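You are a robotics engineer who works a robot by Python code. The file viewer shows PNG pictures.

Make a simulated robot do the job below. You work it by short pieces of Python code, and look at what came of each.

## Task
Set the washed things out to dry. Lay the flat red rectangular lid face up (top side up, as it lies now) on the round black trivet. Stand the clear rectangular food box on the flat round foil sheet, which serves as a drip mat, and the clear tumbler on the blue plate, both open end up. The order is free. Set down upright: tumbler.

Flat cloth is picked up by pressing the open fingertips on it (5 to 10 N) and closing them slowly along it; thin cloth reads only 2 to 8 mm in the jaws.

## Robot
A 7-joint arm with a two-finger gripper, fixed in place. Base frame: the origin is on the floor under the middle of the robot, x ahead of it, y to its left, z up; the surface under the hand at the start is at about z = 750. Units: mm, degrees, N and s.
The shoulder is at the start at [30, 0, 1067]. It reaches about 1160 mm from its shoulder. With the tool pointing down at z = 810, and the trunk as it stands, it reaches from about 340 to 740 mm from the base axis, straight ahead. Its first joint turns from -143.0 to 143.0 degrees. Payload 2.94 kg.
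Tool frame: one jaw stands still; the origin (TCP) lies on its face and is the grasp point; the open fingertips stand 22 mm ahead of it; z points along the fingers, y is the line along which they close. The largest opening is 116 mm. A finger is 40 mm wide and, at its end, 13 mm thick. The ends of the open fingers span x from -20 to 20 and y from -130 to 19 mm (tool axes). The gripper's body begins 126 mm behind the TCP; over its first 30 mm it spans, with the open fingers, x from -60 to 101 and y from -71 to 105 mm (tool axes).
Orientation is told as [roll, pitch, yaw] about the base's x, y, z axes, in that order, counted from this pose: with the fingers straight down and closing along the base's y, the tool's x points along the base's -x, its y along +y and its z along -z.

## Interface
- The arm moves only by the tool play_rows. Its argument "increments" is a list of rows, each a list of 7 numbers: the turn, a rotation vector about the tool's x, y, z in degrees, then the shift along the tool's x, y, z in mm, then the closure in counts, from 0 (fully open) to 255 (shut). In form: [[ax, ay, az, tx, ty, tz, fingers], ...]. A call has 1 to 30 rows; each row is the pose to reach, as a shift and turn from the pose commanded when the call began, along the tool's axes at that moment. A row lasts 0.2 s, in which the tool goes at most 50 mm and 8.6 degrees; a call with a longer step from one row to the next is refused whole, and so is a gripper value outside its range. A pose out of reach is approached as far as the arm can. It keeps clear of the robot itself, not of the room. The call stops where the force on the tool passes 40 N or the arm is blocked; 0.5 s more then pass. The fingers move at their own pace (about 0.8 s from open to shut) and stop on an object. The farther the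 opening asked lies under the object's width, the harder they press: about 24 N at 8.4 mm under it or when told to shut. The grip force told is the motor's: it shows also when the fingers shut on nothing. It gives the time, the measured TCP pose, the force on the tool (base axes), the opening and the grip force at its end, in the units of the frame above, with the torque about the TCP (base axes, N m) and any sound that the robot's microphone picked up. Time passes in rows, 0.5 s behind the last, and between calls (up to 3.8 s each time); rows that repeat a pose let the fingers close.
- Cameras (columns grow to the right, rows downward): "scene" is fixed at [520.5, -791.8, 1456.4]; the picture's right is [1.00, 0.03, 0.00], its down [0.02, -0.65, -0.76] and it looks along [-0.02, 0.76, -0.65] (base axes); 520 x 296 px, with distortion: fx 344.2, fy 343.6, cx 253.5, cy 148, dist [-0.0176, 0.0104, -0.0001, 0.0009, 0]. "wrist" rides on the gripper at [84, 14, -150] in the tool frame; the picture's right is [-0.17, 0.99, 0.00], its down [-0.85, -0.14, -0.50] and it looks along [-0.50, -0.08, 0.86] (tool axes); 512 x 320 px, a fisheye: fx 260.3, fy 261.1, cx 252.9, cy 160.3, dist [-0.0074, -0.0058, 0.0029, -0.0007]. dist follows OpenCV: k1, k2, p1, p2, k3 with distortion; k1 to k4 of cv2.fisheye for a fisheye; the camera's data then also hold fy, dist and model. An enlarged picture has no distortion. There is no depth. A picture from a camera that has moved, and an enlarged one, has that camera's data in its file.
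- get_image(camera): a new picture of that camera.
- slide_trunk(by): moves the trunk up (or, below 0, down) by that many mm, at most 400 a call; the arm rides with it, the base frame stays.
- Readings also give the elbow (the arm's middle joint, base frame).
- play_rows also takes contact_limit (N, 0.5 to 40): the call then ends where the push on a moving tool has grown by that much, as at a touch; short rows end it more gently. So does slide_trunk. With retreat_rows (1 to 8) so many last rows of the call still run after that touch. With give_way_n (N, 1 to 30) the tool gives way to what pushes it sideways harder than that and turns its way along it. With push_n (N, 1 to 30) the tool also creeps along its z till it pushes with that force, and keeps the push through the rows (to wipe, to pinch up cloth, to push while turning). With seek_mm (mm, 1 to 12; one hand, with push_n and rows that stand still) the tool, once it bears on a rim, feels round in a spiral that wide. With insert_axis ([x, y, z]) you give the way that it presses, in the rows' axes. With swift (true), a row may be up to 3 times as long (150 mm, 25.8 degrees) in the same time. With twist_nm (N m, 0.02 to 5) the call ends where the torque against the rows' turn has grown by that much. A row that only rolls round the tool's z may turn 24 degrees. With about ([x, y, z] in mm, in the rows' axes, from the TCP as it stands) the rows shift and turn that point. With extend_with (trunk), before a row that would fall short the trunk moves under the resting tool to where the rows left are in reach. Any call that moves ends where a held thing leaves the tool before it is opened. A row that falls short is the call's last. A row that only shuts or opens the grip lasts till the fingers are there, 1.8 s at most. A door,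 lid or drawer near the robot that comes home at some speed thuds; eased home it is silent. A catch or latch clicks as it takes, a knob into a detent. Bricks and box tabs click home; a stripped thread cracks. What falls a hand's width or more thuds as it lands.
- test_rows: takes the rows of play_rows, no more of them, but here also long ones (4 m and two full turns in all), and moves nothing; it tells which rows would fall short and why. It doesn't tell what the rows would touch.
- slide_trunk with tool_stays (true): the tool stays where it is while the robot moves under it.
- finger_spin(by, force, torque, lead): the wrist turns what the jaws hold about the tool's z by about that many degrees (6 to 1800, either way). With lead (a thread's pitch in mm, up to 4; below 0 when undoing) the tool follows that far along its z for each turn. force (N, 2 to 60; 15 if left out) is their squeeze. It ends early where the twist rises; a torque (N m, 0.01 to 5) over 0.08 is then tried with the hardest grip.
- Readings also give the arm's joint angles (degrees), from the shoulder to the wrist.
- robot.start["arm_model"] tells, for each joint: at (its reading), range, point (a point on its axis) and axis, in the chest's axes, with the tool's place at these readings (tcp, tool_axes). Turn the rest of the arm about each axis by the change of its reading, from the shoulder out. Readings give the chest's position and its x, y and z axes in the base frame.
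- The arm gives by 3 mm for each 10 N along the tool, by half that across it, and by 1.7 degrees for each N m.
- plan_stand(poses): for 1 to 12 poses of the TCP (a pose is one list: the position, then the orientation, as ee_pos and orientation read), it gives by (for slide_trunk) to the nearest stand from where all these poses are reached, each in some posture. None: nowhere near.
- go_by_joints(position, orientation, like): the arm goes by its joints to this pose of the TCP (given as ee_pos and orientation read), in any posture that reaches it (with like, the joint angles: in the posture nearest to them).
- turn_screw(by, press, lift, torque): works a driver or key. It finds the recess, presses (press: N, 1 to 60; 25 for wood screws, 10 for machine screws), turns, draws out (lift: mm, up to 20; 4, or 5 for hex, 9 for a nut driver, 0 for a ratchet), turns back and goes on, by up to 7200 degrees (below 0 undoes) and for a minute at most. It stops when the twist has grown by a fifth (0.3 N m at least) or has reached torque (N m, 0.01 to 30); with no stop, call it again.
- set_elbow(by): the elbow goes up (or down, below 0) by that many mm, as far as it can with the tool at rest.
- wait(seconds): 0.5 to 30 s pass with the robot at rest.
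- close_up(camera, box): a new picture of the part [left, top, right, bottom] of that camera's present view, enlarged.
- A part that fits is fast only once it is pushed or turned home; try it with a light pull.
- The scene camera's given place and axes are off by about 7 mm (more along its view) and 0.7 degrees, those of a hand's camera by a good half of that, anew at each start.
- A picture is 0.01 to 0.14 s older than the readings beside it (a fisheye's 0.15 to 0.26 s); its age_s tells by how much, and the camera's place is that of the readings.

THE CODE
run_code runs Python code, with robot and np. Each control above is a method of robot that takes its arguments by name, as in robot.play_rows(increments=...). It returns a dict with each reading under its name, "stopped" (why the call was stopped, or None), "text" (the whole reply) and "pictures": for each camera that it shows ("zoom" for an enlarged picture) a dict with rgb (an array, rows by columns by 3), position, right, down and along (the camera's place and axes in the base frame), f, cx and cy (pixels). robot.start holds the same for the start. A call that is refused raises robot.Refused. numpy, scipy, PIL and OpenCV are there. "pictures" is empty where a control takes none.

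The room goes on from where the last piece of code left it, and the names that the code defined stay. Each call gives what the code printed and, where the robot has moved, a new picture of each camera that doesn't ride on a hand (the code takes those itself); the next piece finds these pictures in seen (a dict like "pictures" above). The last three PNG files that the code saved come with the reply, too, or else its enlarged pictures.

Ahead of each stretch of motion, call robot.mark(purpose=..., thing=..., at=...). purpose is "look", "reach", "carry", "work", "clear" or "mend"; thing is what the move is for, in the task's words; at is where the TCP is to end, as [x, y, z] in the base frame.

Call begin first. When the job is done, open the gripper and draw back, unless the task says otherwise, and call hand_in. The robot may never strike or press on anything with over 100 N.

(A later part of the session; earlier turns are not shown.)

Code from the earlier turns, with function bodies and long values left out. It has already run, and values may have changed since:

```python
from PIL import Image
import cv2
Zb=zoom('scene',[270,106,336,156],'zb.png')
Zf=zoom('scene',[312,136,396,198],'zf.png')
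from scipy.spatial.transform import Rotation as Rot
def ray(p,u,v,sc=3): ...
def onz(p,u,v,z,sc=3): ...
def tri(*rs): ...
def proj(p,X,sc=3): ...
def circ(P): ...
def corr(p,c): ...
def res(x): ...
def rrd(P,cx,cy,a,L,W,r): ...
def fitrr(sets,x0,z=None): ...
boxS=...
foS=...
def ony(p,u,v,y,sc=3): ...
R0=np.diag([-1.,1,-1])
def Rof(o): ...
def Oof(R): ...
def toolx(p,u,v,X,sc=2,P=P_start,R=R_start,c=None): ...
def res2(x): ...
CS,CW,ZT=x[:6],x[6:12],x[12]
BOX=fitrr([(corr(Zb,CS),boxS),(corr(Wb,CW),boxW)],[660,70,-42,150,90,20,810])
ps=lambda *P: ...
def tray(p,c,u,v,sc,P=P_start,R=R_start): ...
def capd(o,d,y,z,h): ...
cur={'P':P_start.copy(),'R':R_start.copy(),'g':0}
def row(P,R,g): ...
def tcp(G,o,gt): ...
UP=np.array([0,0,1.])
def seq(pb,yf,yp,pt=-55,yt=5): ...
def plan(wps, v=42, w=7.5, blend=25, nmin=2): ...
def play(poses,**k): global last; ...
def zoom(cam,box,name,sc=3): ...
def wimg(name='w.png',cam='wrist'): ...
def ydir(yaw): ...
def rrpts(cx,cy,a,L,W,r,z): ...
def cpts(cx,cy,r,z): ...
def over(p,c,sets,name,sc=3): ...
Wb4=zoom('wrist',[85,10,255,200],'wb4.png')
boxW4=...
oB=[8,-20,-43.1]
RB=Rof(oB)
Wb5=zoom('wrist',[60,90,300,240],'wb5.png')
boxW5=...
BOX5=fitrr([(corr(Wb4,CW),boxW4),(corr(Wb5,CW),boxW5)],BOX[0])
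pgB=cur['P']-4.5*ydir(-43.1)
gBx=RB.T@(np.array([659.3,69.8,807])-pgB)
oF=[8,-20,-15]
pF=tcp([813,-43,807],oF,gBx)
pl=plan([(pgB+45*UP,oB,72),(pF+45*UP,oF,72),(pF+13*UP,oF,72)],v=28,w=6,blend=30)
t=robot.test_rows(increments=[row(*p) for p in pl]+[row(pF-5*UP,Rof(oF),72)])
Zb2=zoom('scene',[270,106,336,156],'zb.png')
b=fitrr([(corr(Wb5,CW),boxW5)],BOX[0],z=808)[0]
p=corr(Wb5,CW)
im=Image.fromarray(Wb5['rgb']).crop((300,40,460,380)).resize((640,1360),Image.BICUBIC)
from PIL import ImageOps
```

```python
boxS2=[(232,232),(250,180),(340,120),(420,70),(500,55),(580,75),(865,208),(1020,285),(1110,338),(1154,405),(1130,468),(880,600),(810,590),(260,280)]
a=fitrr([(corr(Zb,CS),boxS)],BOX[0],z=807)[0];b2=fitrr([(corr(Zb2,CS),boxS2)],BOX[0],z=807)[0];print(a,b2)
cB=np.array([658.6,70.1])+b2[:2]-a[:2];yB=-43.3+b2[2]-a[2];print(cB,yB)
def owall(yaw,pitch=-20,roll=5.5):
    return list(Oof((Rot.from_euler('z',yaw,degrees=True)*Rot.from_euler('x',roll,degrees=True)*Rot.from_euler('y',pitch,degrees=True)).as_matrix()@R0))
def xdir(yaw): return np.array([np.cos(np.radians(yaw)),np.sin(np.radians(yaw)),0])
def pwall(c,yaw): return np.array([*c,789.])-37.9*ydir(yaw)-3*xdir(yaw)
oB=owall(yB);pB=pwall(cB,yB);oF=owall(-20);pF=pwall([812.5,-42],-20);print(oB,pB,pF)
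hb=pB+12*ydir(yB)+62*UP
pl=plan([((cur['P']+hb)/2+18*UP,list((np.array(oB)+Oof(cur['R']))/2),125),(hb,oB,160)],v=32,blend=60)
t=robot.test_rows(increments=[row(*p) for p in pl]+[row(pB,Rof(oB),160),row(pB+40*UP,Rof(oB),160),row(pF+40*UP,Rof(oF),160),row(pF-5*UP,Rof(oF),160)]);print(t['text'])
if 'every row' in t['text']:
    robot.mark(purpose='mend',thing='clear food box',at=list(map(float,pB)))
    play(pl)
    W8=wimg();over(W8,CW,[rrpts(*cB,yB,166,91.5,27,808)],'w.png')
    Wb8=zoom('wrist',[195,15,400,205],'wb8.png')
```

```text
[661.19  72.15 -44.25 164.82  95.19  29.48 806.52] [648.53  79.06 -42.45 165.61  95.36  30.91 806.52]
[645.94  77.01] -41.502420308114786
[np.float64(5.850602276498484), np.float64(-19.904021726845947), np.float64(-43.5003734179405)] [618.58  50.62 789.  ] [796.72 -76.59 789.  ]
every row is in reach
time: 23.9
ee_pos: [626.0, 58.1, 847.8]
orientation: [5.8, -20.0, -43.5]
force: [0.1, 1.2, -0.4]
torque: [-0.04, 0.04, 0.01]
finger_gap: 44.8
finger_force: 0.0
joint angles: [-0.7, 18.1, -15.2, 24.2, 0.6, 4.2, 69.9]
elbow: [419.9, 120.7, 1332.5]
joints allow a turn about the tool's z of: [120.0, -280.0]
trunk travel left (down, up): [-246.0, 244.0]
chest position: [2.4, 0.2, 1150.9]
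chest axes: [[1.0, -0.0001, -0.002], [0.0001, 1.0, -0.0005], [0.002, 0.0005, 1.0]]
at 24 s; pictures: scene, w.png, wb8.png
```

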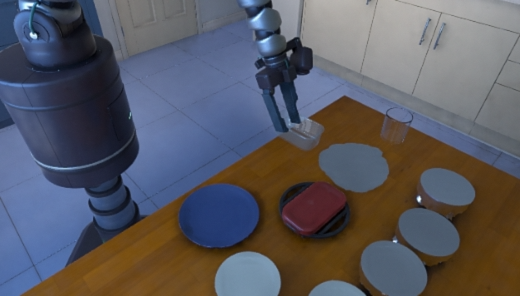

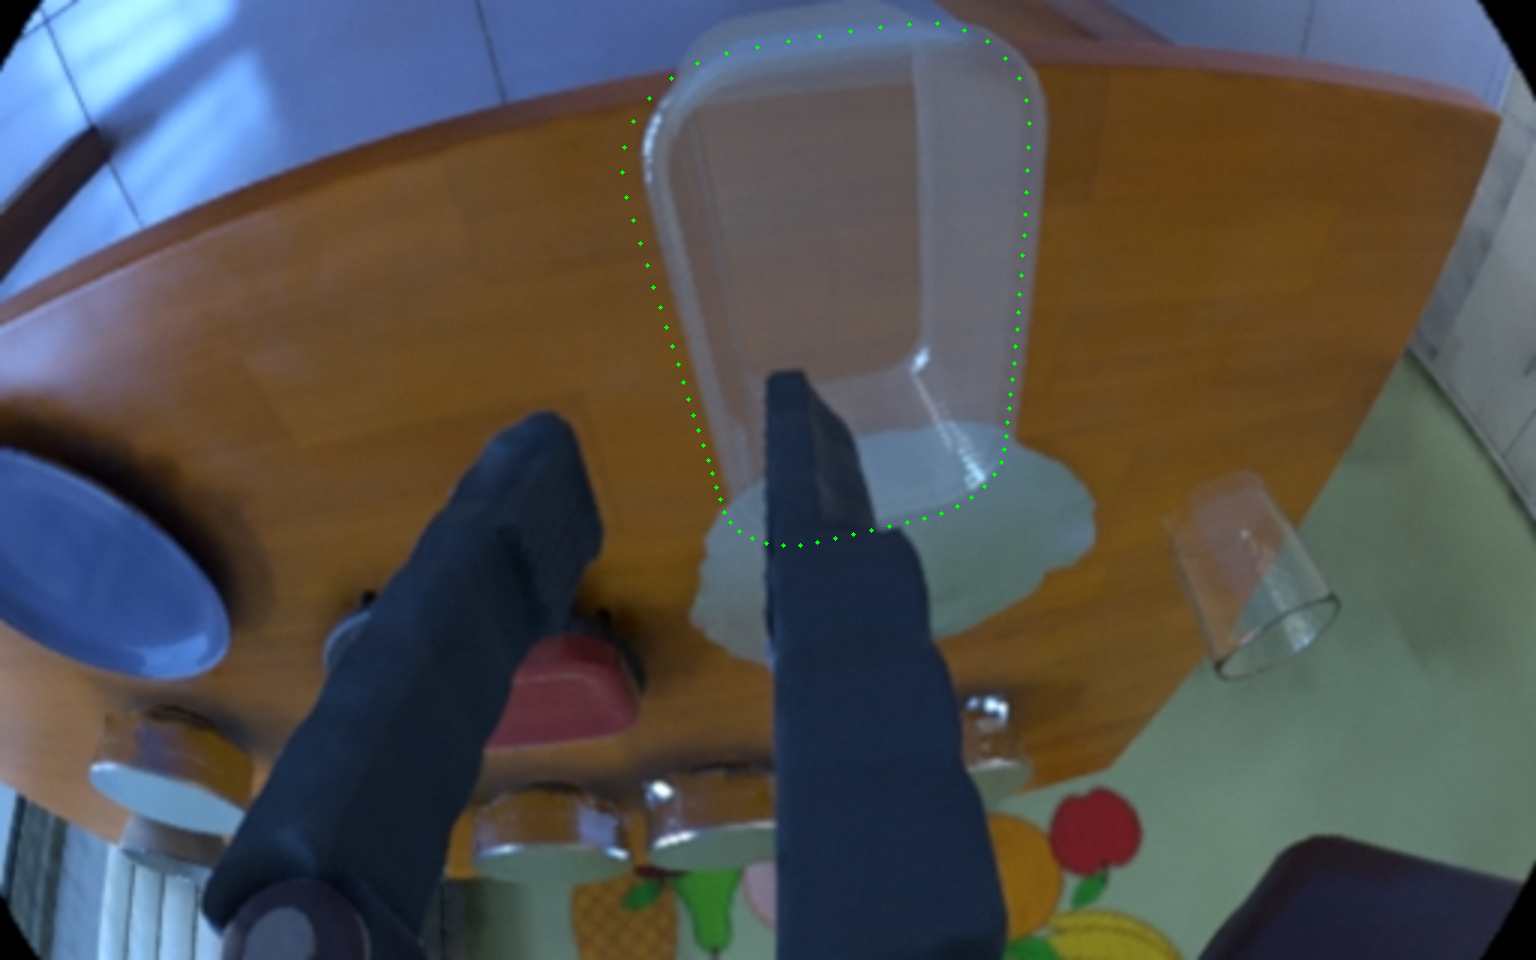

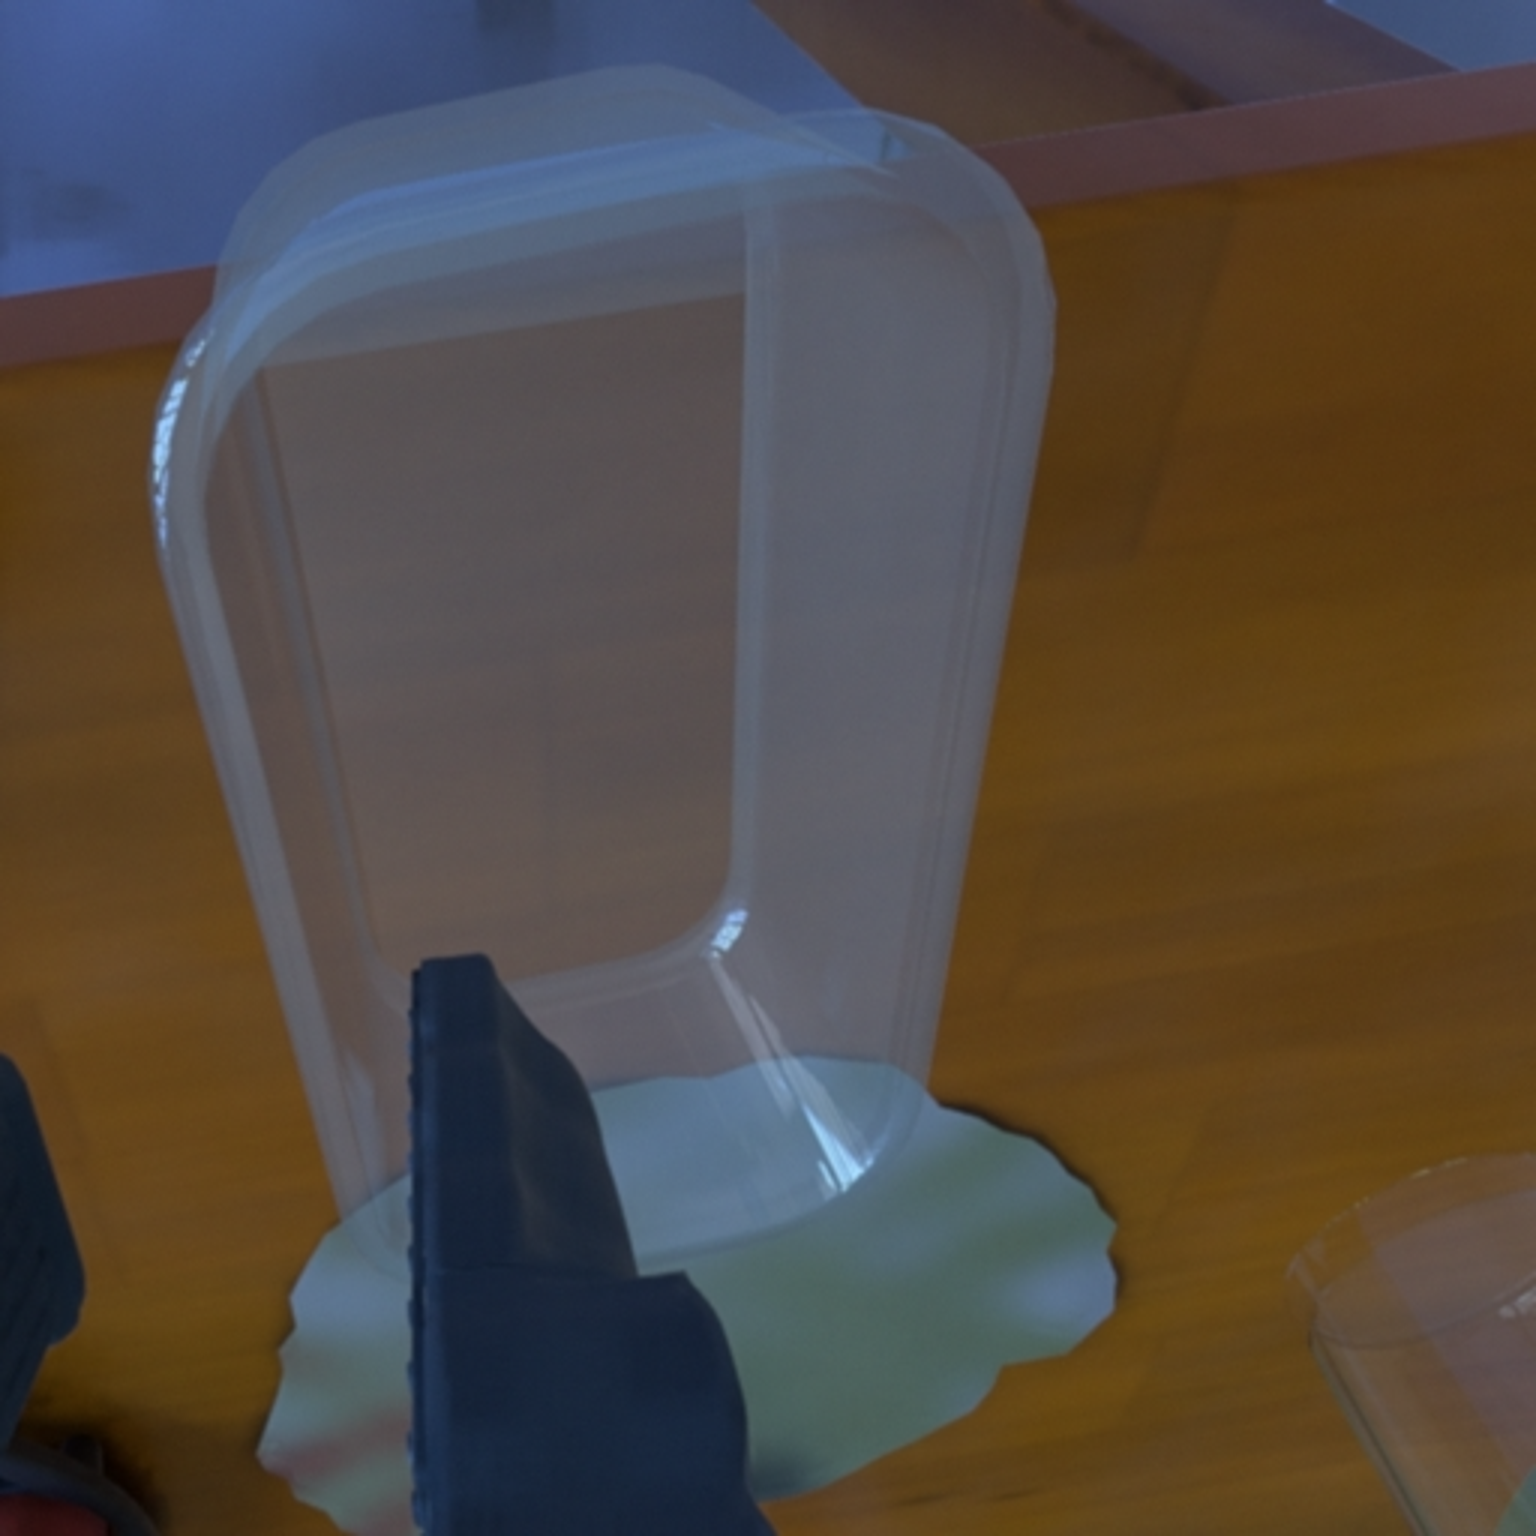

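```python
boxW8=[(148,480),(160,395),(195,325),(860,108),(930,123),(1000,175),(1042,240),(1055,340),(1015,600),(970,860),(930,1085),(880,1175),(800,1228),(660,1262),(400,1282),(340,1220),(280,1000),(215,760),(160,560)]
b8=fitrr([(corr(Wb8,CW),boxW8)],BOX[0],z=808)[0];print(b8)
Pc=Wb8['position']-Rof(last['orientation'])@[84,14,-150];print(Pc,last['ee_pos'],cur['P'])
```

```text
[648.21  80.41 -42.3  165.06  92.11  27.55 806.52]
[626.58  58.29 848.47] [626.0, 58.1, 847.8] [626.53  59.6  851.  ]
at 24 s; pictures: none, as the robot has not moved
```

```python
cur['P']=np.array([626.4,58.9,849.5])
cB=b8[:2];yB=b8[2];oB=owall(yB);RB=Rof(oB);pB=pwall(cB,yB);print(pB)
robot.mark(purpose='mend',thing='clear food box',at=list(map(float,pB)))
pl=plan([(pB+8*ydir(yB),oB,175)],v=20)+[(pB+4*ydir(yB),RB,200),(pB+.5*ydir(yB),RB,220),(pB,RB,238),(pB,RB,255)]
play(pl)
Z5=zoom('scene',[255,95,343,167],'z5.png');Wb9=zoom('wrist',[180,20,440,250],'wb5.png',2)
```

```text
[620.48  54.4  789.  ]
time: 26.5
ee_pos: [620.1, 55.2, 792.0]
orientation: [5.6, -20.0, -44.1]
force: [0.2, 0.4, -0.3]
torque: [-0.04, 0.01, 0.02]
finger_gap: 2.9
finger_force: 20.6
joint angles: [5.4, 20.5, -21.1, 23.1, 1.5, 3.2, 76.3]
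elbow: [425.2, 123.3, 1279.4]
joints allow a turn about the tool's z of: [110.0, -300.0]
trunk travel left (down, up): [-246.0, 244.0]
chest position: [2.5, 0.1, 1150.9]
chest axes: [[1.0, 0.0, -0.0021], [0.0, 1.0, -0.0005], [0.0021, 0.0005, 1.0]]
at 27 s; pictures: scene, z5.png, wb5.png
```

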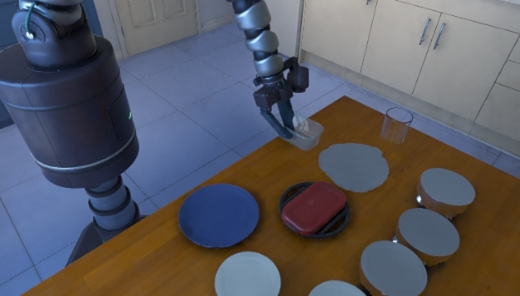

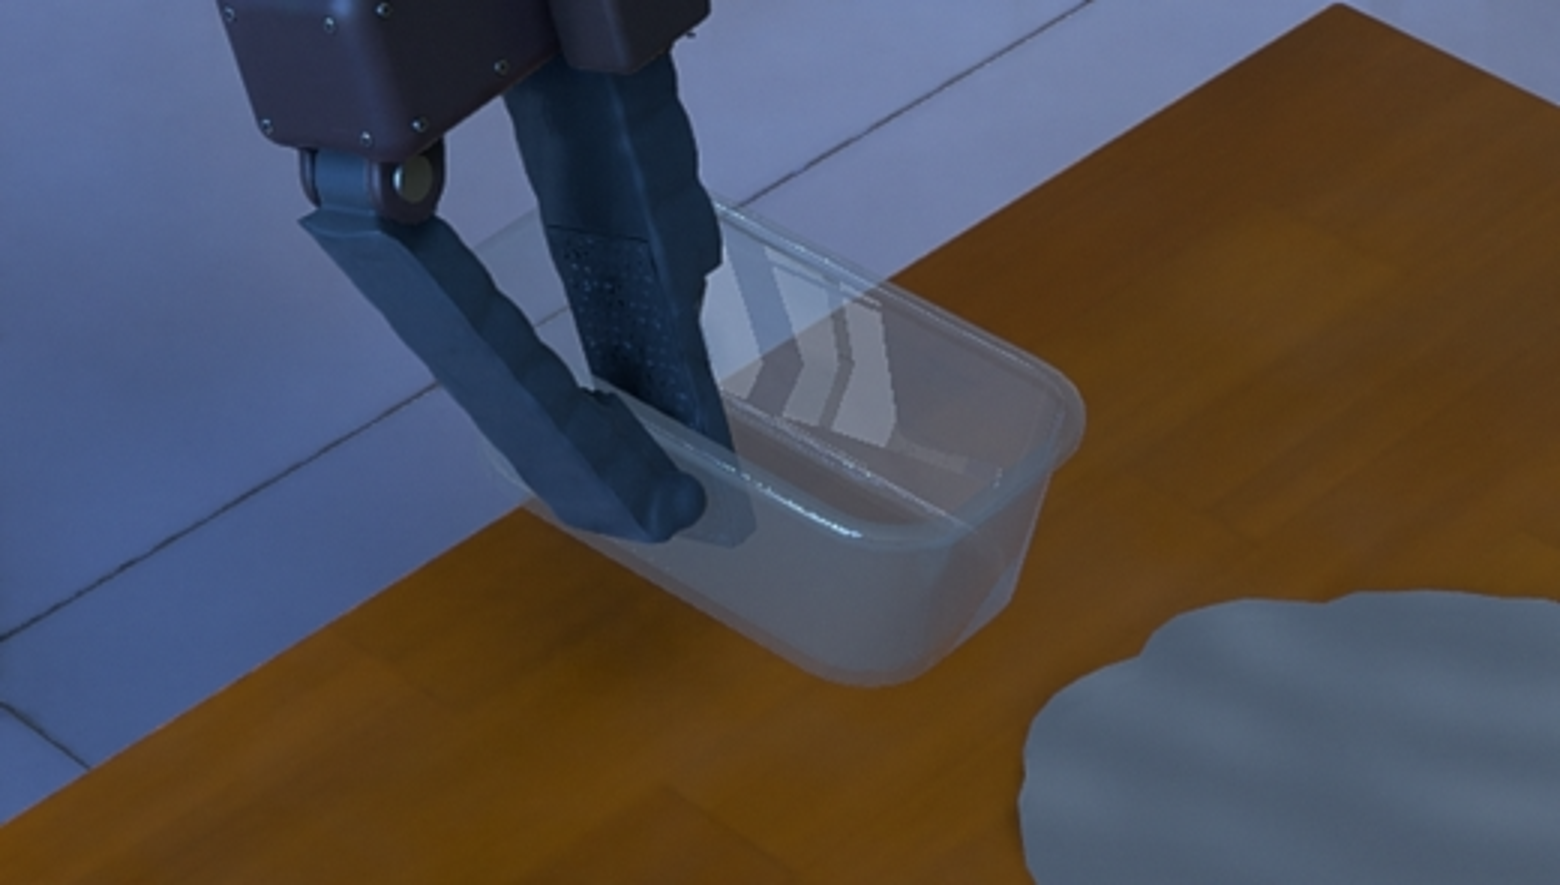

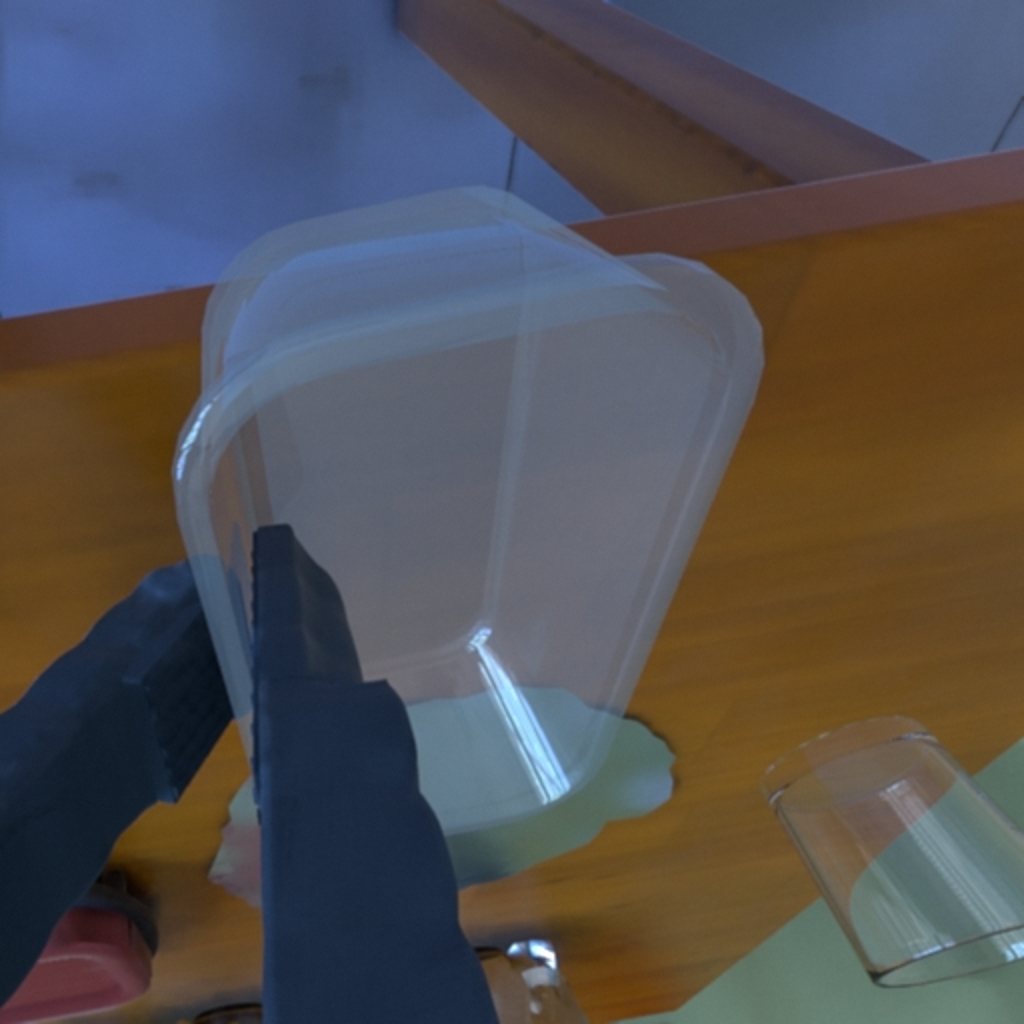

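```python
yF=-22;oF=owall(yF);pF=pwall([812,-41.5],yF)
robot.mark(purpose='carry',thing='clear food box',at=list(map(float,pF)))
pl=plan([(pB+42*UP+12*xdir(yB),oB,255),(pF+42*UP,oF,255),(pF+14*UP,oF,255)],v=26,w=6,blend=30)
t=robot.test_rows(increments=[row(*p) for p in pl]+[row(pF-5*UP,Rof(oF),255)]);print(t['text'])
if 'every row' in t['text']:
    play(pl)
    W7=wimg();Wb10=zoom('wrist',[180,20,440,250],'wb5.png',2)
    Z7=zoom('scene',[308,118,404,200],'z7.png')
```

```text
every row is in reach
time: 29.6
ee_pos: [794.1, -77.3, 802.4]
orientation: [5.7, -19.7, -24.2]
force: [0.1, 0.4, -0.5]
torque: [-0.03, 0.03, -0.01]
finger_gap: 2.9
finger_force: 21.0
joint angles: [5.3, 27.3, 0.1, 10.9, -1.2, 11.4, 18.5]
elbow: [513.0, -47.6, 1236.0]
joints allow a turn about the tool's z of: [170.0, -200.0]
trunk travel left (down, up): [-246.0, 244.0]
chest position: [3.1, -0.1, 1150.8]
chest axes: [[1.0, 0.0, -0.0026], [0.0, 1.0, 0.0003], [0.0026, -0.0003, 1.0]]
at 30 s; pictures: scene, w.png, wb5.png, z7.png
```

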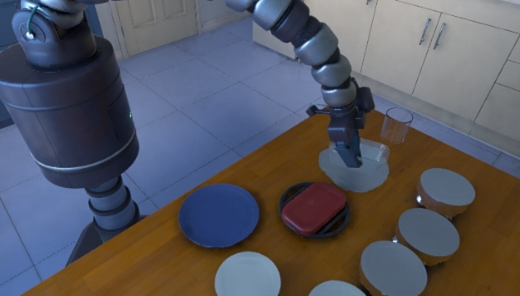

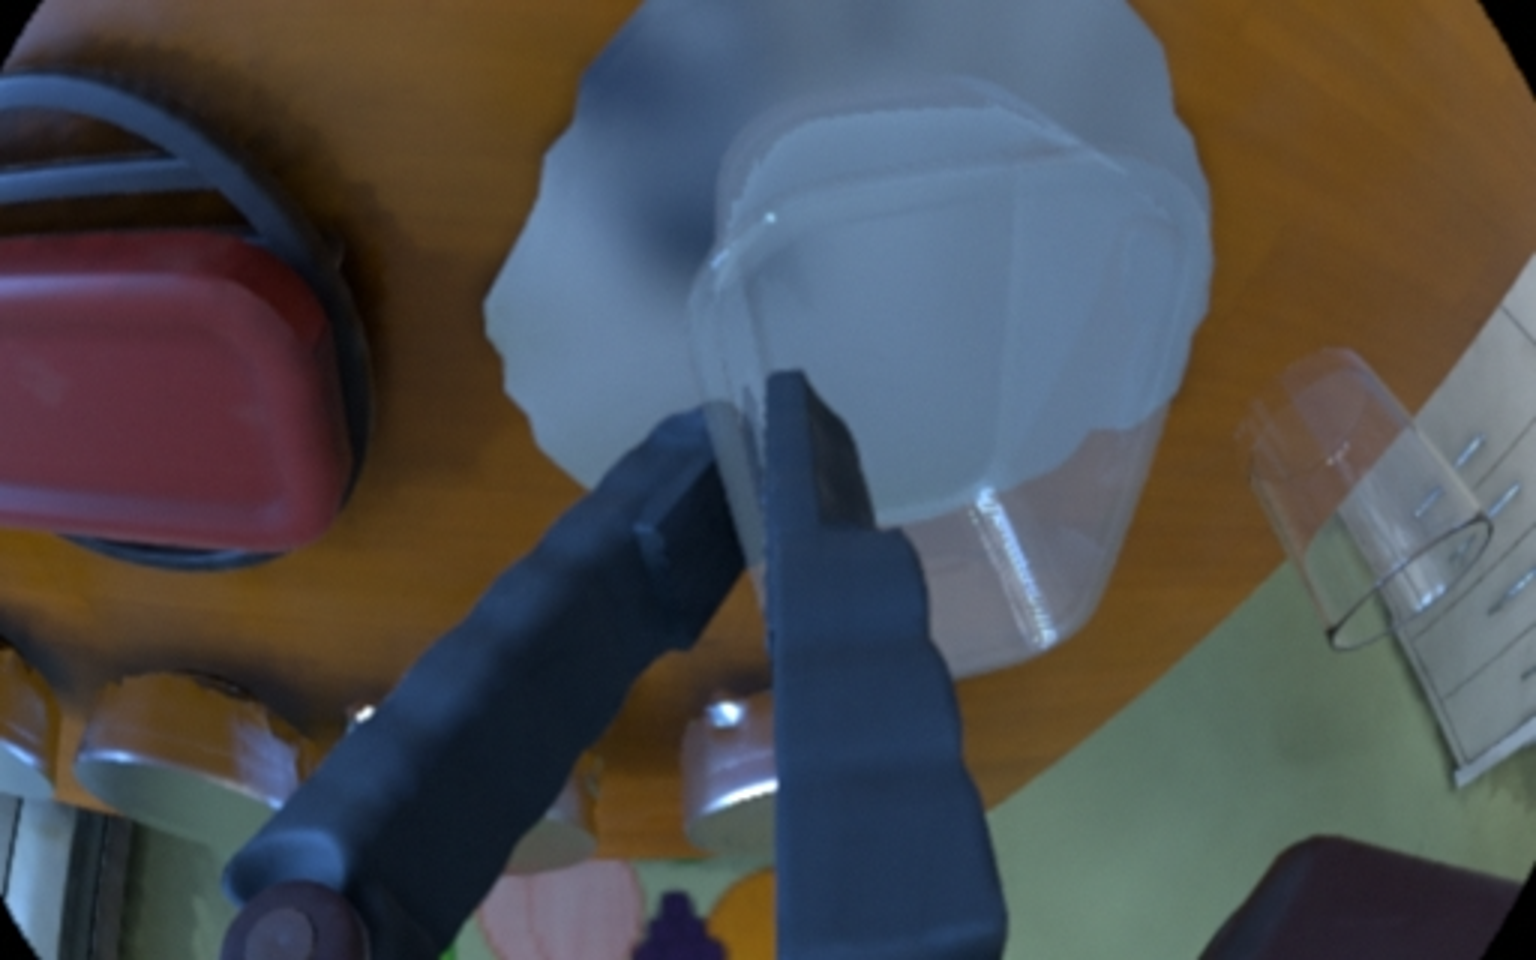

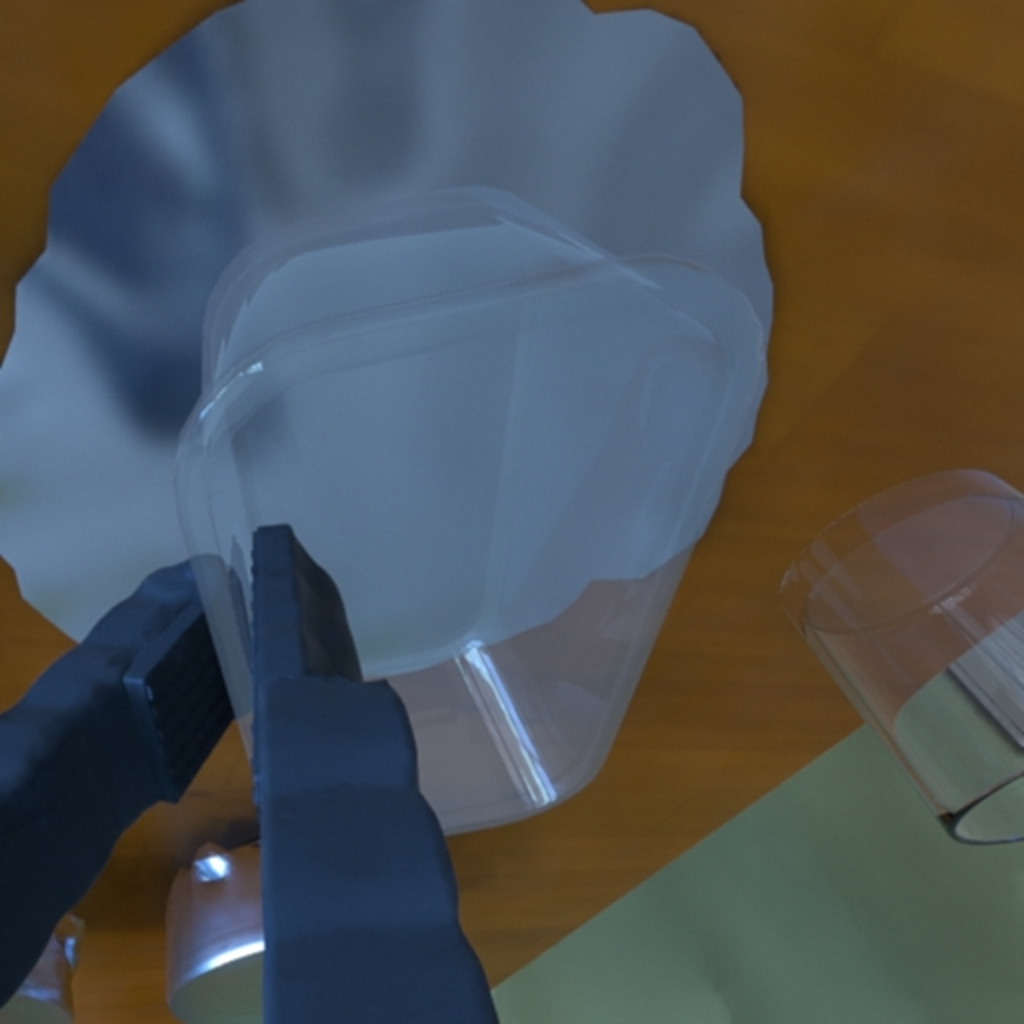

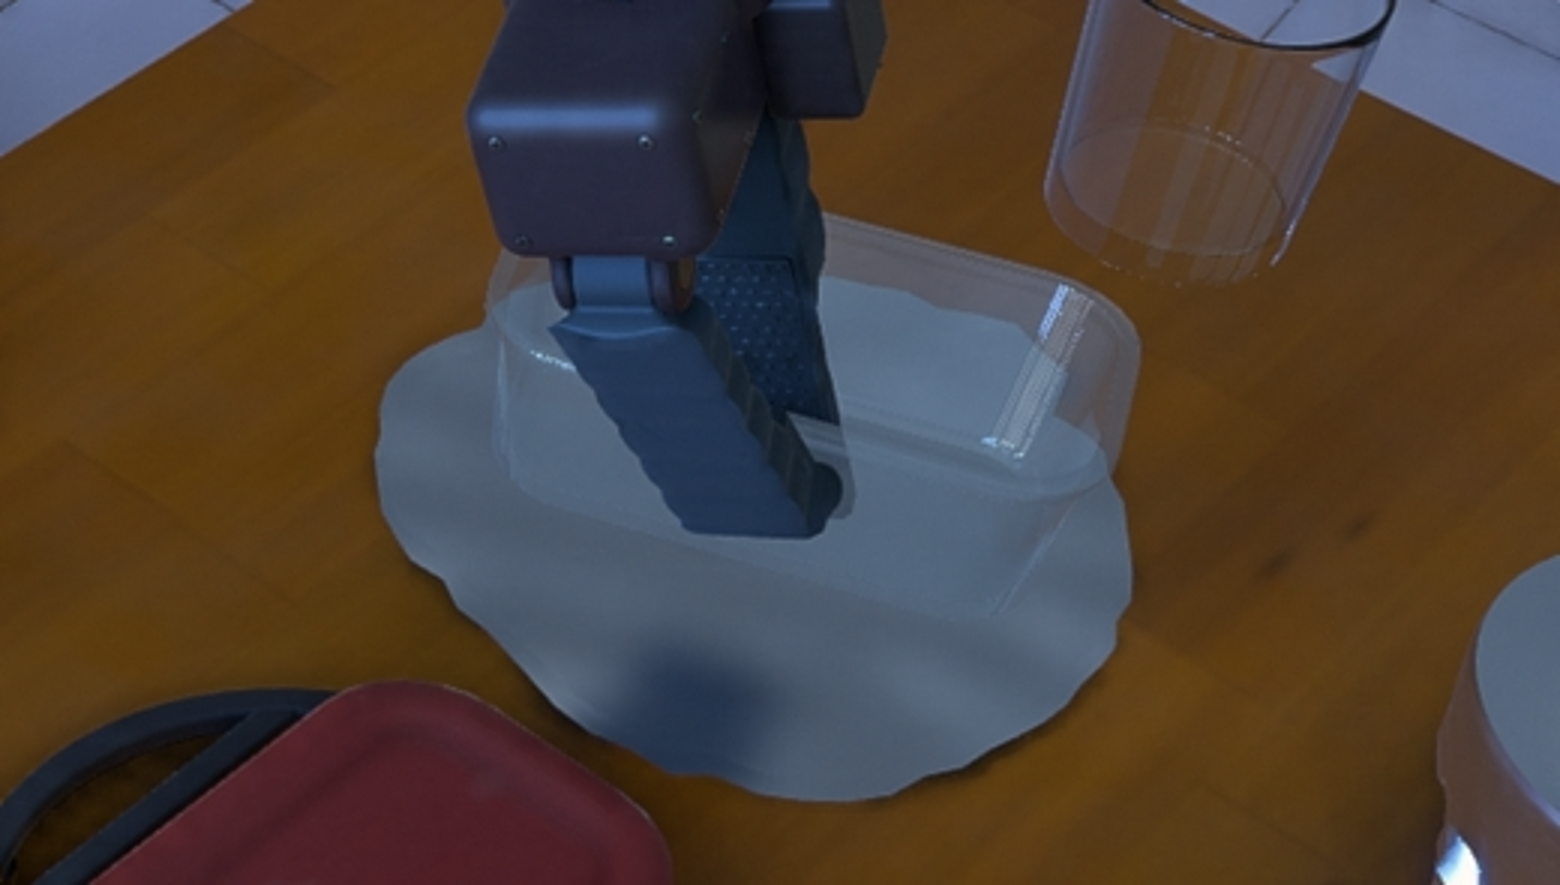

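```python
p=corr(Wb10,CW)
fo=np.array([onz(p,*q,752,2) for q in [(75,640),(18,580),(2,370),(17,288),(50,195),(115,92),(230,6),(593,12),(695,28),(742,97),(742,196),(773,290),(752,442),(700,535),(640,578),(590,581),(500,637),(370,675)]])
print(circ(fo),cv2.minEnclosingCircle(fo[:,:2].astype(np.float32)))
M=cv2.moments(np.array([onz(corr(Zf,CS),*q,752)[:2] for q in foS],np.float32));print(M['m10']/M['m00'],M['m01']/M['m00'])
print(rrd(fo,812,-41.5,yF,146,73,18))
```

```text
(array([812.52, -40.69, 103.59]), np.float64(14.0)) ((817.4525146484375, -37.81229019165039), 111.94139099121094)
813.5354294319767 -43.5786835603458
[63.09 69.73 48.56 39.77 33.72 31.07 31.17 24.58 34.48 40.89 45.33 61.09 72.28 67.4  53.31 34.86 21.72 20.42]
at 30 s; pictures: none, as the robot has not moved
```

```python
play(plan([(pF-3*UP,oF,255)],v=3),contact_limit=3)
Z7=zoom('scene',[308,118,404,200],'z7.png');Wt10=zoom('wrist',[405,105,505,225],'wt.png',2)
```

```text
time: 31.6
ee_pos: [796.2, -75.5, 789.2]
orientation: [6.1, -19.9, -24.2]
force: [0.3, 0.2, 0.8]
torque: [-0.02, -0.01, 0.02]
finger_gap: 2.9
finger_force: 21.4
joint angles: [5.3, 27.8, 0.0, 10.7, -1.3, 10.9, 18.8]
elbow: [513.0, -44.9, 1224.9]
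joints allow a turn about the tool's z of: [170.0, -200.0]
trunk travel left (down, up): [-246.0, 244.0]
chest position: [3.0, -0.1, 1150.8]
chest axes: [[1.0, 0.0, -0.0025], [0.0, 1.0, 0.0003], [0.0025, -0.0003, 1.0]]
stopped in row 8: the force on the tool changed by as much as was asked; the commanded pose now lies on the row's line, as far along as the tool got
(resynced)
at 32 s; pictures: scene, z7.png, wt.png
```

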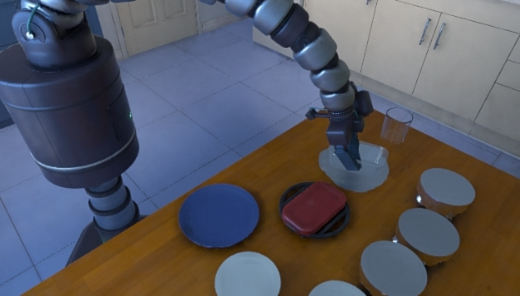

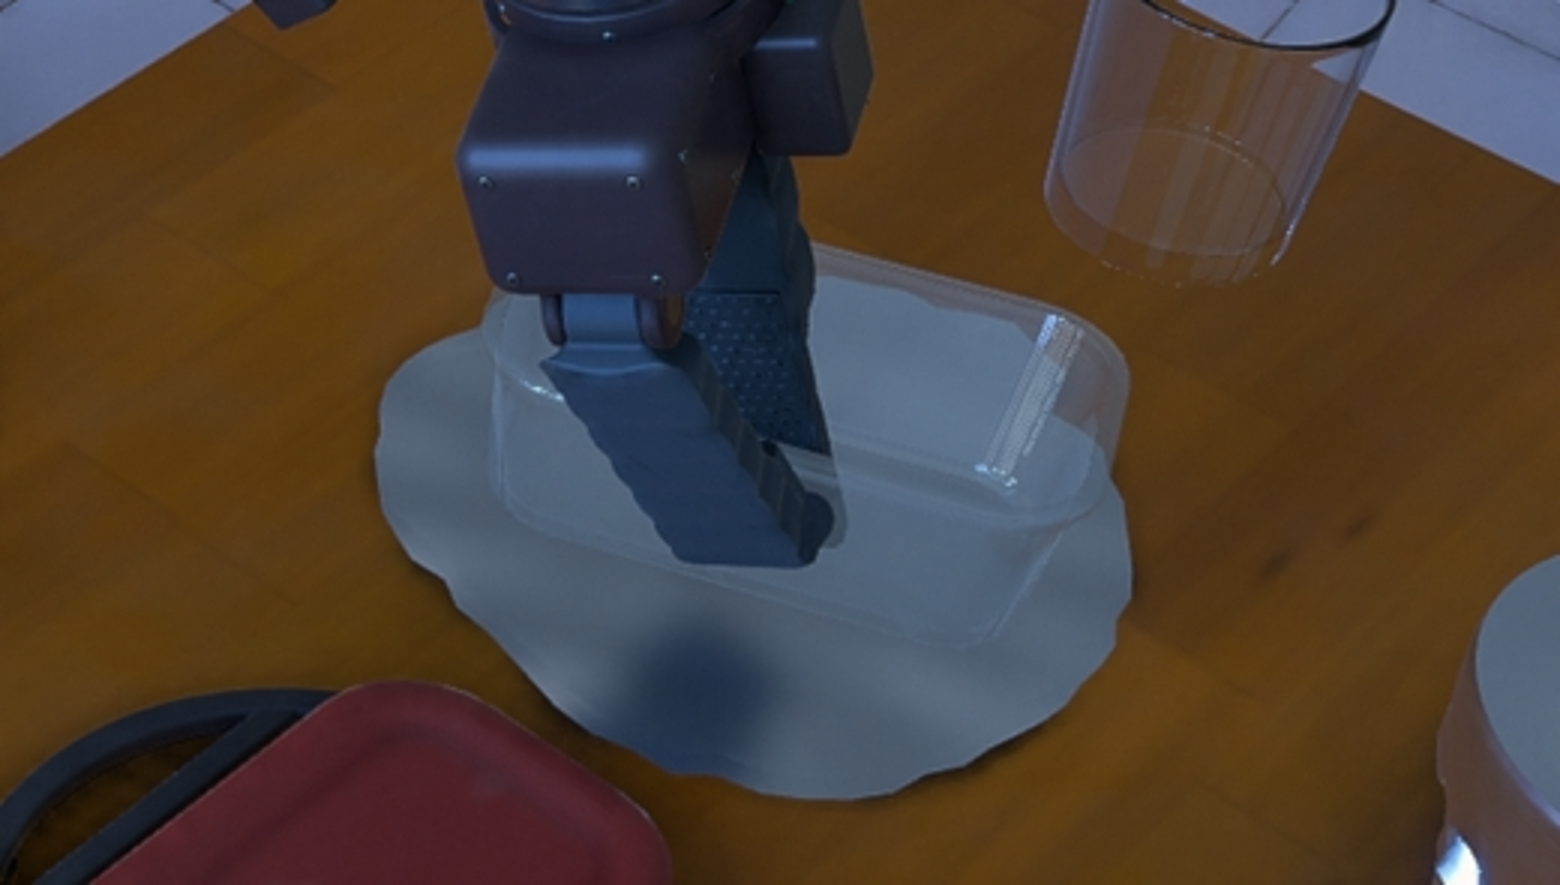

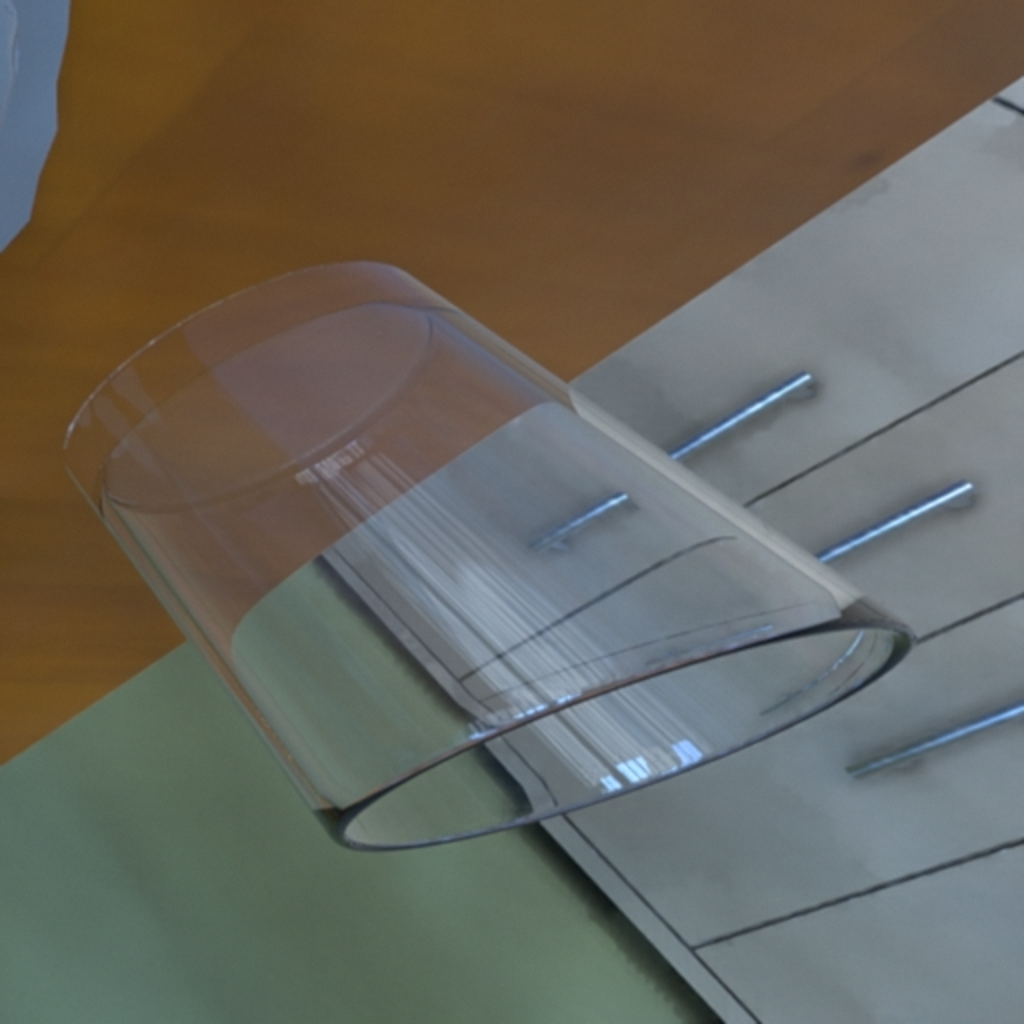

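```python
cur['P']=np.array([795.6,-75.5,789.0]);cur['R']=Rof(oF)
rim10=[(330,835),(350,805),(420,765),(550,712),(700,660),(830,625),(890,622),(916,642),(880,680),(780,733),(650,785),(530,823),(420,847),(360,851)]
bot10=[(63,450),(90,395),(180,322),(290,273),(360,261),(400,268)]
for z in (838,840,842,844): print(z,circ([onz(corr(Wt10,CW),*q,z,2) for q in rim10]))
for z in (747,750,753): print(z,circ([onz(corr(Wt10,CW),*q,z,2) for q in bot10]))
def ptum(c,yaw,pt,zM=812):
    o=owall(yaw,-pt,-3.1);R=Rof(o);a=np.radians(pt)
    s=min(12,np.tan(np.radians(6.2))*np.sin(a)*38/np.cos(a)**2)
    A=R@[s,-37.5,-25.2];M=R@[0,-75.5,-25.2]
    return np.array([c[0]-A[0],c[1]-A[1],zM-M[2]]),o
cT=[961.5,88.5]
for pt in (55,58,60,62,64):
  for yt in (3,8):
    pT,oT=ptum(cT,yt,pt)
    for yp in (-75,35):
        pP,oP=ptum([431.3,-247.6],yp,pt,817)
        S=[(cur['P']+70*UP,oF),(pT+[-45,8,85],oT),(pT+[3,8,0],oT),(pT+[-15,0,95],oT),((pT+pP)/2+95*UP,list((np.array(oT)+oP)/2)),(pP+70*UP,oP),(pP-4*UP,oP)]
        print(pt,yt,yp,pT,robot.test_rows(increments=[row(P,Rof(o),0) for P,o in S])['text'][:330])
```

```text
838 (array([990.65, 102.68,  45.15]), np.float64(3.0))
840 (array([980.81,  98.68,  43.75]), np.float64(2.9))
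842 (array([970.98,  94.68,  42.35]), np.float64(2.8))
844 (array([961.14,  90.68,  40.95]), np.float64(2.7))
747 (array([971.03,  95.27,  36.36]), np.float64(0.3))
750 (array([965.29,  92.92,  35.65]), np.float64(0.3))
753 (array([959.54,  90.57,  34.95]), np.float64(0.3))
55 3 -75 [986.06 126.96 793.48] would fall short: row 3, 4 (row 3: joint 2 at its end (1 is at the shoulder); short by 38.0 mm and 0.0 degrees; another posture of the arm reaches the last pose; with extend_with the robot looks for a place from which the rows are in reach)
55 3 35 [986.06 126.96 793.48] would fall short: row 3, 4 (row 3: joint 2 at its end (1 is at the shoulder); short by 38.0 mm and 0.0 degrees; another posture of the arm reaches the last pose; with extend_with the robot looks for a place from which the rows are in reach)
55 8 -75 [982.61 128.95 793.48] would fall short: row 3, 5 (row 3: joint 2 at its end (1 is at the shoulder); short by 31.0 mm and 0.0 degrees; another posture of the arm reaches the last pose; with extend_with the robot looks for a place from which the rows are in reach)
55 8 35 [982.61 128.95 793.48] would fall short: row 3 (row 3: joint 2 at its end (1 is at the shoulder); short by 31.0 mm and 0.0 degrees; another posture of the arm reaches the last pose; with extend_with the robot looks for a place from which the rows are in reach)
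58 3 -75 [987.24 127.17 794.58] would fall short: row 3, 4, 5 (row 3: joint 2 at its end (1 is at the shoulder); short by 34.0 mm and 0.0 degrees; another posture of the arm reaches the last pose; with extend_with the robot looks for a place from which the rows are in reach)
58 3 35 [987.24 127.17 794.58] would fall short: row 3, 4 (row 3: joint 2 at its end (1 is at the shoulder); short by 34.0 mm and 0.0 degrees; another posture of the arm reaches the last pose; with extend_with the robot looks for a place from which the rows are in reach)
58 8 -75 [983.77 129.27 794.58] would fall short: row 3 (row 3: joint 2 at its end (1 is at the shoulder); short by 29.0 mm and 0.0 degrees; another posture of the arm reaches the last pose; with extend_with the robot looks for a place from which the rows are in reach)
58 8 35 [983.77 129.27 794.58] would fall short: row 3 (row 3: joint 2 at its end (1 is at the shoulder); short by 29.0 mm and 0.0 degrees; another posture of the arm reaches the last pose; with extend_with the robot looks for a place from which the rows are in reach)
60 3 -75 [987.33 127.23 795.34] would fall short: row 3 (row 3: joint 2 at its end (1 is at the shoulder); short by 32.0 mm and 0.0 degrees; another posture of the arm reaches the last pose; with extend_with the robot looks for a place from which the rows are in reach)
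60 3 35 [987.33 127.23 795.34] would fall short: row 3 (row 3: joint 2 at its end (1 is at the shoulder); short by 32.0 mm and 0.0 degrees; another posture of the arm reaches the last pose; with extend_with the robot looks for a place from which the rows are in reach)
60 8 -75 [983.86 129.33 795.34] would fall short: row 3 (row 3: joint 2 at its end (1 is at the shoulder); short by 25.0 mm and 0.0 degrees; another posture of the arm reaches the last pose; with extend_with the robot looks for a place from which the rows are in reach)
60 8 35 [983.86 129.33 795.34] would fall short: row 3 (row 3: joint 2 at its end (1 is at the shoulder); short by 25.0 mm and 0.0 degrees; another posture of the arm reaches the last pose; with extend_with the robot looks for a place from which the rows are in reach)
62 3 -75 [987.39 127.29 796.1 ] would fall short: row 3 (row 3: joint 2 at its end (1 is at the shoulder); short by 30.0 mm and 0.0 degrees; another posture of the arm reaches the last pose; with extend_with the robot looks for a place from which the rows are in reach)
62 3 35 [987.39 127.29 796.1 ] would fall short: row 3 (row 3: joint 2 at its end (1 is at the shoulder); short by 30.0 mm and 0.0 degrees; another posture of the arm reaches the last pose; with extend_with the robot looks for a place from which the rows are in reach)
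62 8 -75 [983.91 129.4  796.1 ] would fall short: row 3, 5 (row 3: joint 2 at its end (1 is at the shoulder); short by 24.0 mm and 0.0 degrees; another posture of the arm reaches the last pose; with extend_with the robot looks for a place from which the rows are in reach)
62 8 35 [983.91 129.4  796.1 ] would fall short: row 3 (row 3: joint 2 at its end (1 is at the shoulder); short by 24.0 mm and 0.0 degrees; another posture of the arm reaches the last pose; with extend_with the robot looks for a place from which the rows are in reach)
64 3 -75 [987.41 127.34 796.89] would fall short: row 3 (row 3: joint 2 at its end (1 is at the shoulder); short by 30.0 mm and 0.0 degrees; another posture of the arm reaches the last pose; with extend_with the robot looks for a place from which the rows are in reach)
64 3 35 [987.41 127.34 796.89] would fall short: row 3 (row 3: joint 2 at its end (1 is at the shoulder); short by 30.0 mm and 0.0 degrees; another posture of the arm reaches the last pose; with extend_with the robot looks for a place from which the rows are in reach)
64 8 -75 [983.93 129.45 796.89] would fall short: row 3 (row 3: joint 2 at its end (1 is at the shoulder); short by 25.0 mm and 0.0 degrees; another posture of the arm reaches the last pose; with extend_with the robot looks for a place from which the rows are in reach)
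64 8 35 [983.93 129.45 796.89] would fall short: row 3, 5, 6, 7 (row 3: joint 2 at its end (1 is at the shoulder); short by 25.0 mm and 0.0 degrees; another posture of the arm reaches the last pose; with extend_with the robot looks for a place from which the rows are in reach)
at 32 s; pictures: scene
```

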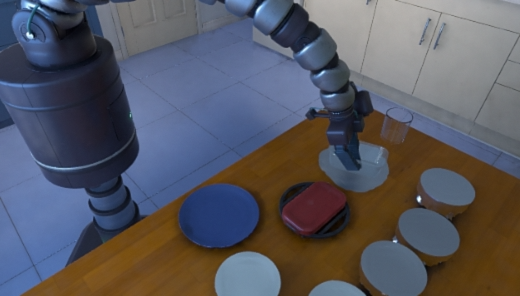

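```python
cT=[962,90]
for pt in (55,58,60,62,65):
  for yt in (7,):
    pT,oT=ptum(cT,yt,pt)
    print(pt,'margin',[(m,ps([*(pT+[m,8,0]),*oT])) for m in (0,10,20,30,40)])
    out=[]
    for yp in (-90,-75,-60,15,25,35,45):
        pP,oP=ptum([431.3,-247.6],yp,pt,817)
        S=[(pT+[-45,8,85],oT),(pT+[5,8,0],oT),(pT+[-10,0,95],oT),((pT+pP)/2+95*UP,list((np.array(oT)+oP)/2)),(pP+70*UP,oP),(pP-4*UP,oP),(pP+120*UP-40*xdir(yp),oP)]
        out.append((yp,ps(*[[*P,*o] for P,o in S])))
    print(out)
```

```text
55 margin [(0, -100.0), (10, -200.0), (20, None), (30, None), (40, None)]
[(-90, -100.0), (-75, -100.0), (-60, None), (15, None), (25, -100.0), (35, -100.0), (45, -100.0)]
58 margin [(0, -100.0), (10, -100.0), (20, -200.0), (30, None), (40, None)]
[(-90, -100.0), (-75, -100.0), (-60, None), (15, None), (25, -100.0), (35, -100.0), (45, -100.0)]
60 margin [(0, -100.0), (10, -100.0), (20, -200.0), (30, None), (40, None)]
[(-90, -100.0), (-75, -100.0), (-60, None), (15, None), (25, -100.0), (35, -100.0), (45, -100.0)]
62 margin [(0, -100.0), (10, -100.0), (20, -200.0), (30, -200.0), (40, None)]
[(-90, -100.0), (-75, -100.0), (-60, None), (15, None), (25, -100.0), (35, -100.0), (45, -100.0)]
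65 margin [(0, -100.0), (10, -100.0), (20, -100.0), (30, -200.0), (40, None)]
[(-90, -100.0), (-75, -100.0), (-60, None), (15, None), (25, -100.0), (35, -100.0), (45, -100.0)]
at 32 s; pictures: scene
```

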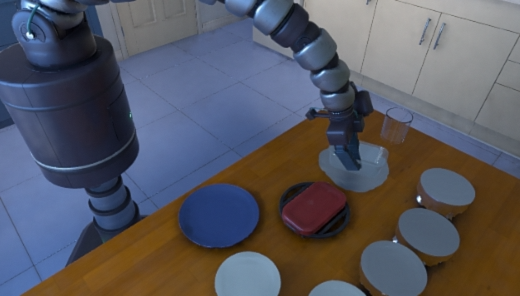

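```python
RF=Rof(oF);p0=cur['P'].copy();p1=p0+7*ydir(yF)
yT=7;pT,oT=ptum(cT,yT,60);RT=Rof(oT)
ph=pT-25*xdir(yT)+10*ydir(yT)+120*UP
t=robot.test_rows(increments=[row(p1+60*UP,RF,160),row(ph,RT,0)]);print(t['text'])
if 'every row' in t['text']:
    robot.mark(purpose='clear',thing='clear food box',at=list(map(float,p1+58*UP)))
    play([(p0,RF,225),(p0+2*ydir(yF),RF,185),(p1+3*UP,RF,165),(p1+18*UP,RF,160),(p1+40*UP,RF,160),(p1+58*UP,RF,160)])
    pl=plan([(ph,oT,0)],v=34,w=7)
    t=robot.test_rows(increments=[row(*p) for p in pl]);print(t['text'])
    print(np.array([[*(P+R@[16,0,22]),*(P+R@[16,-(116-g*.45),15])] for P,R,g in pl]).round(0))
    Z7=zoom('scene',[308,118,404,200],'z7.png')
```

```text
every row is in reach
time: 33.6
ee_pos: [795.5, -68.9, 848.0]
orientation: [5.9, -20.1, -24.3]
force: [0.6, 0.2, 0.2]
torque: [0.01, 0.0, -0.01]
finger_gap: 44.2
finger_force: 0.1
joint angles: [5.2, 25.4, -0.3, 11.7, -1.4, 12.0, 19.6]
elbow: [509.6, -38.8, 1272.6]
joints allow a turn about the tool's z of: [170.0, -200.0]
trunk travel left (down, up): [-246.0, 244.0]
chest position: [3.0, -0.1, 1150.8]
chest axes: [[1.0, 0.0, -0.0025], [0.0, 1.0, 0.0003], [0.0025, -0.0003, 1.0]]
every row is in reach
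[[799. -56. 824. 780. -99. 826.]
 [814. -40. 829. 795. -90. 832.]
 [836. -16. 837. 818. -75. 840.]
 [858.   9. 845. 842. -60. 850.]
 [880.  34. 854. 868. -45. 860.]
 [903.  59. 863. 894. -29. 870.]
 [925.  85. 872. 921. -13. 880.]
 [948. 111. 881. 950.   4. 890.]
 [963. 128. 887. 969.  16. 897.]
 [970. 137. 891. 978.  22. 900.]]
at 34 s; pictures: scene, z7.png
```

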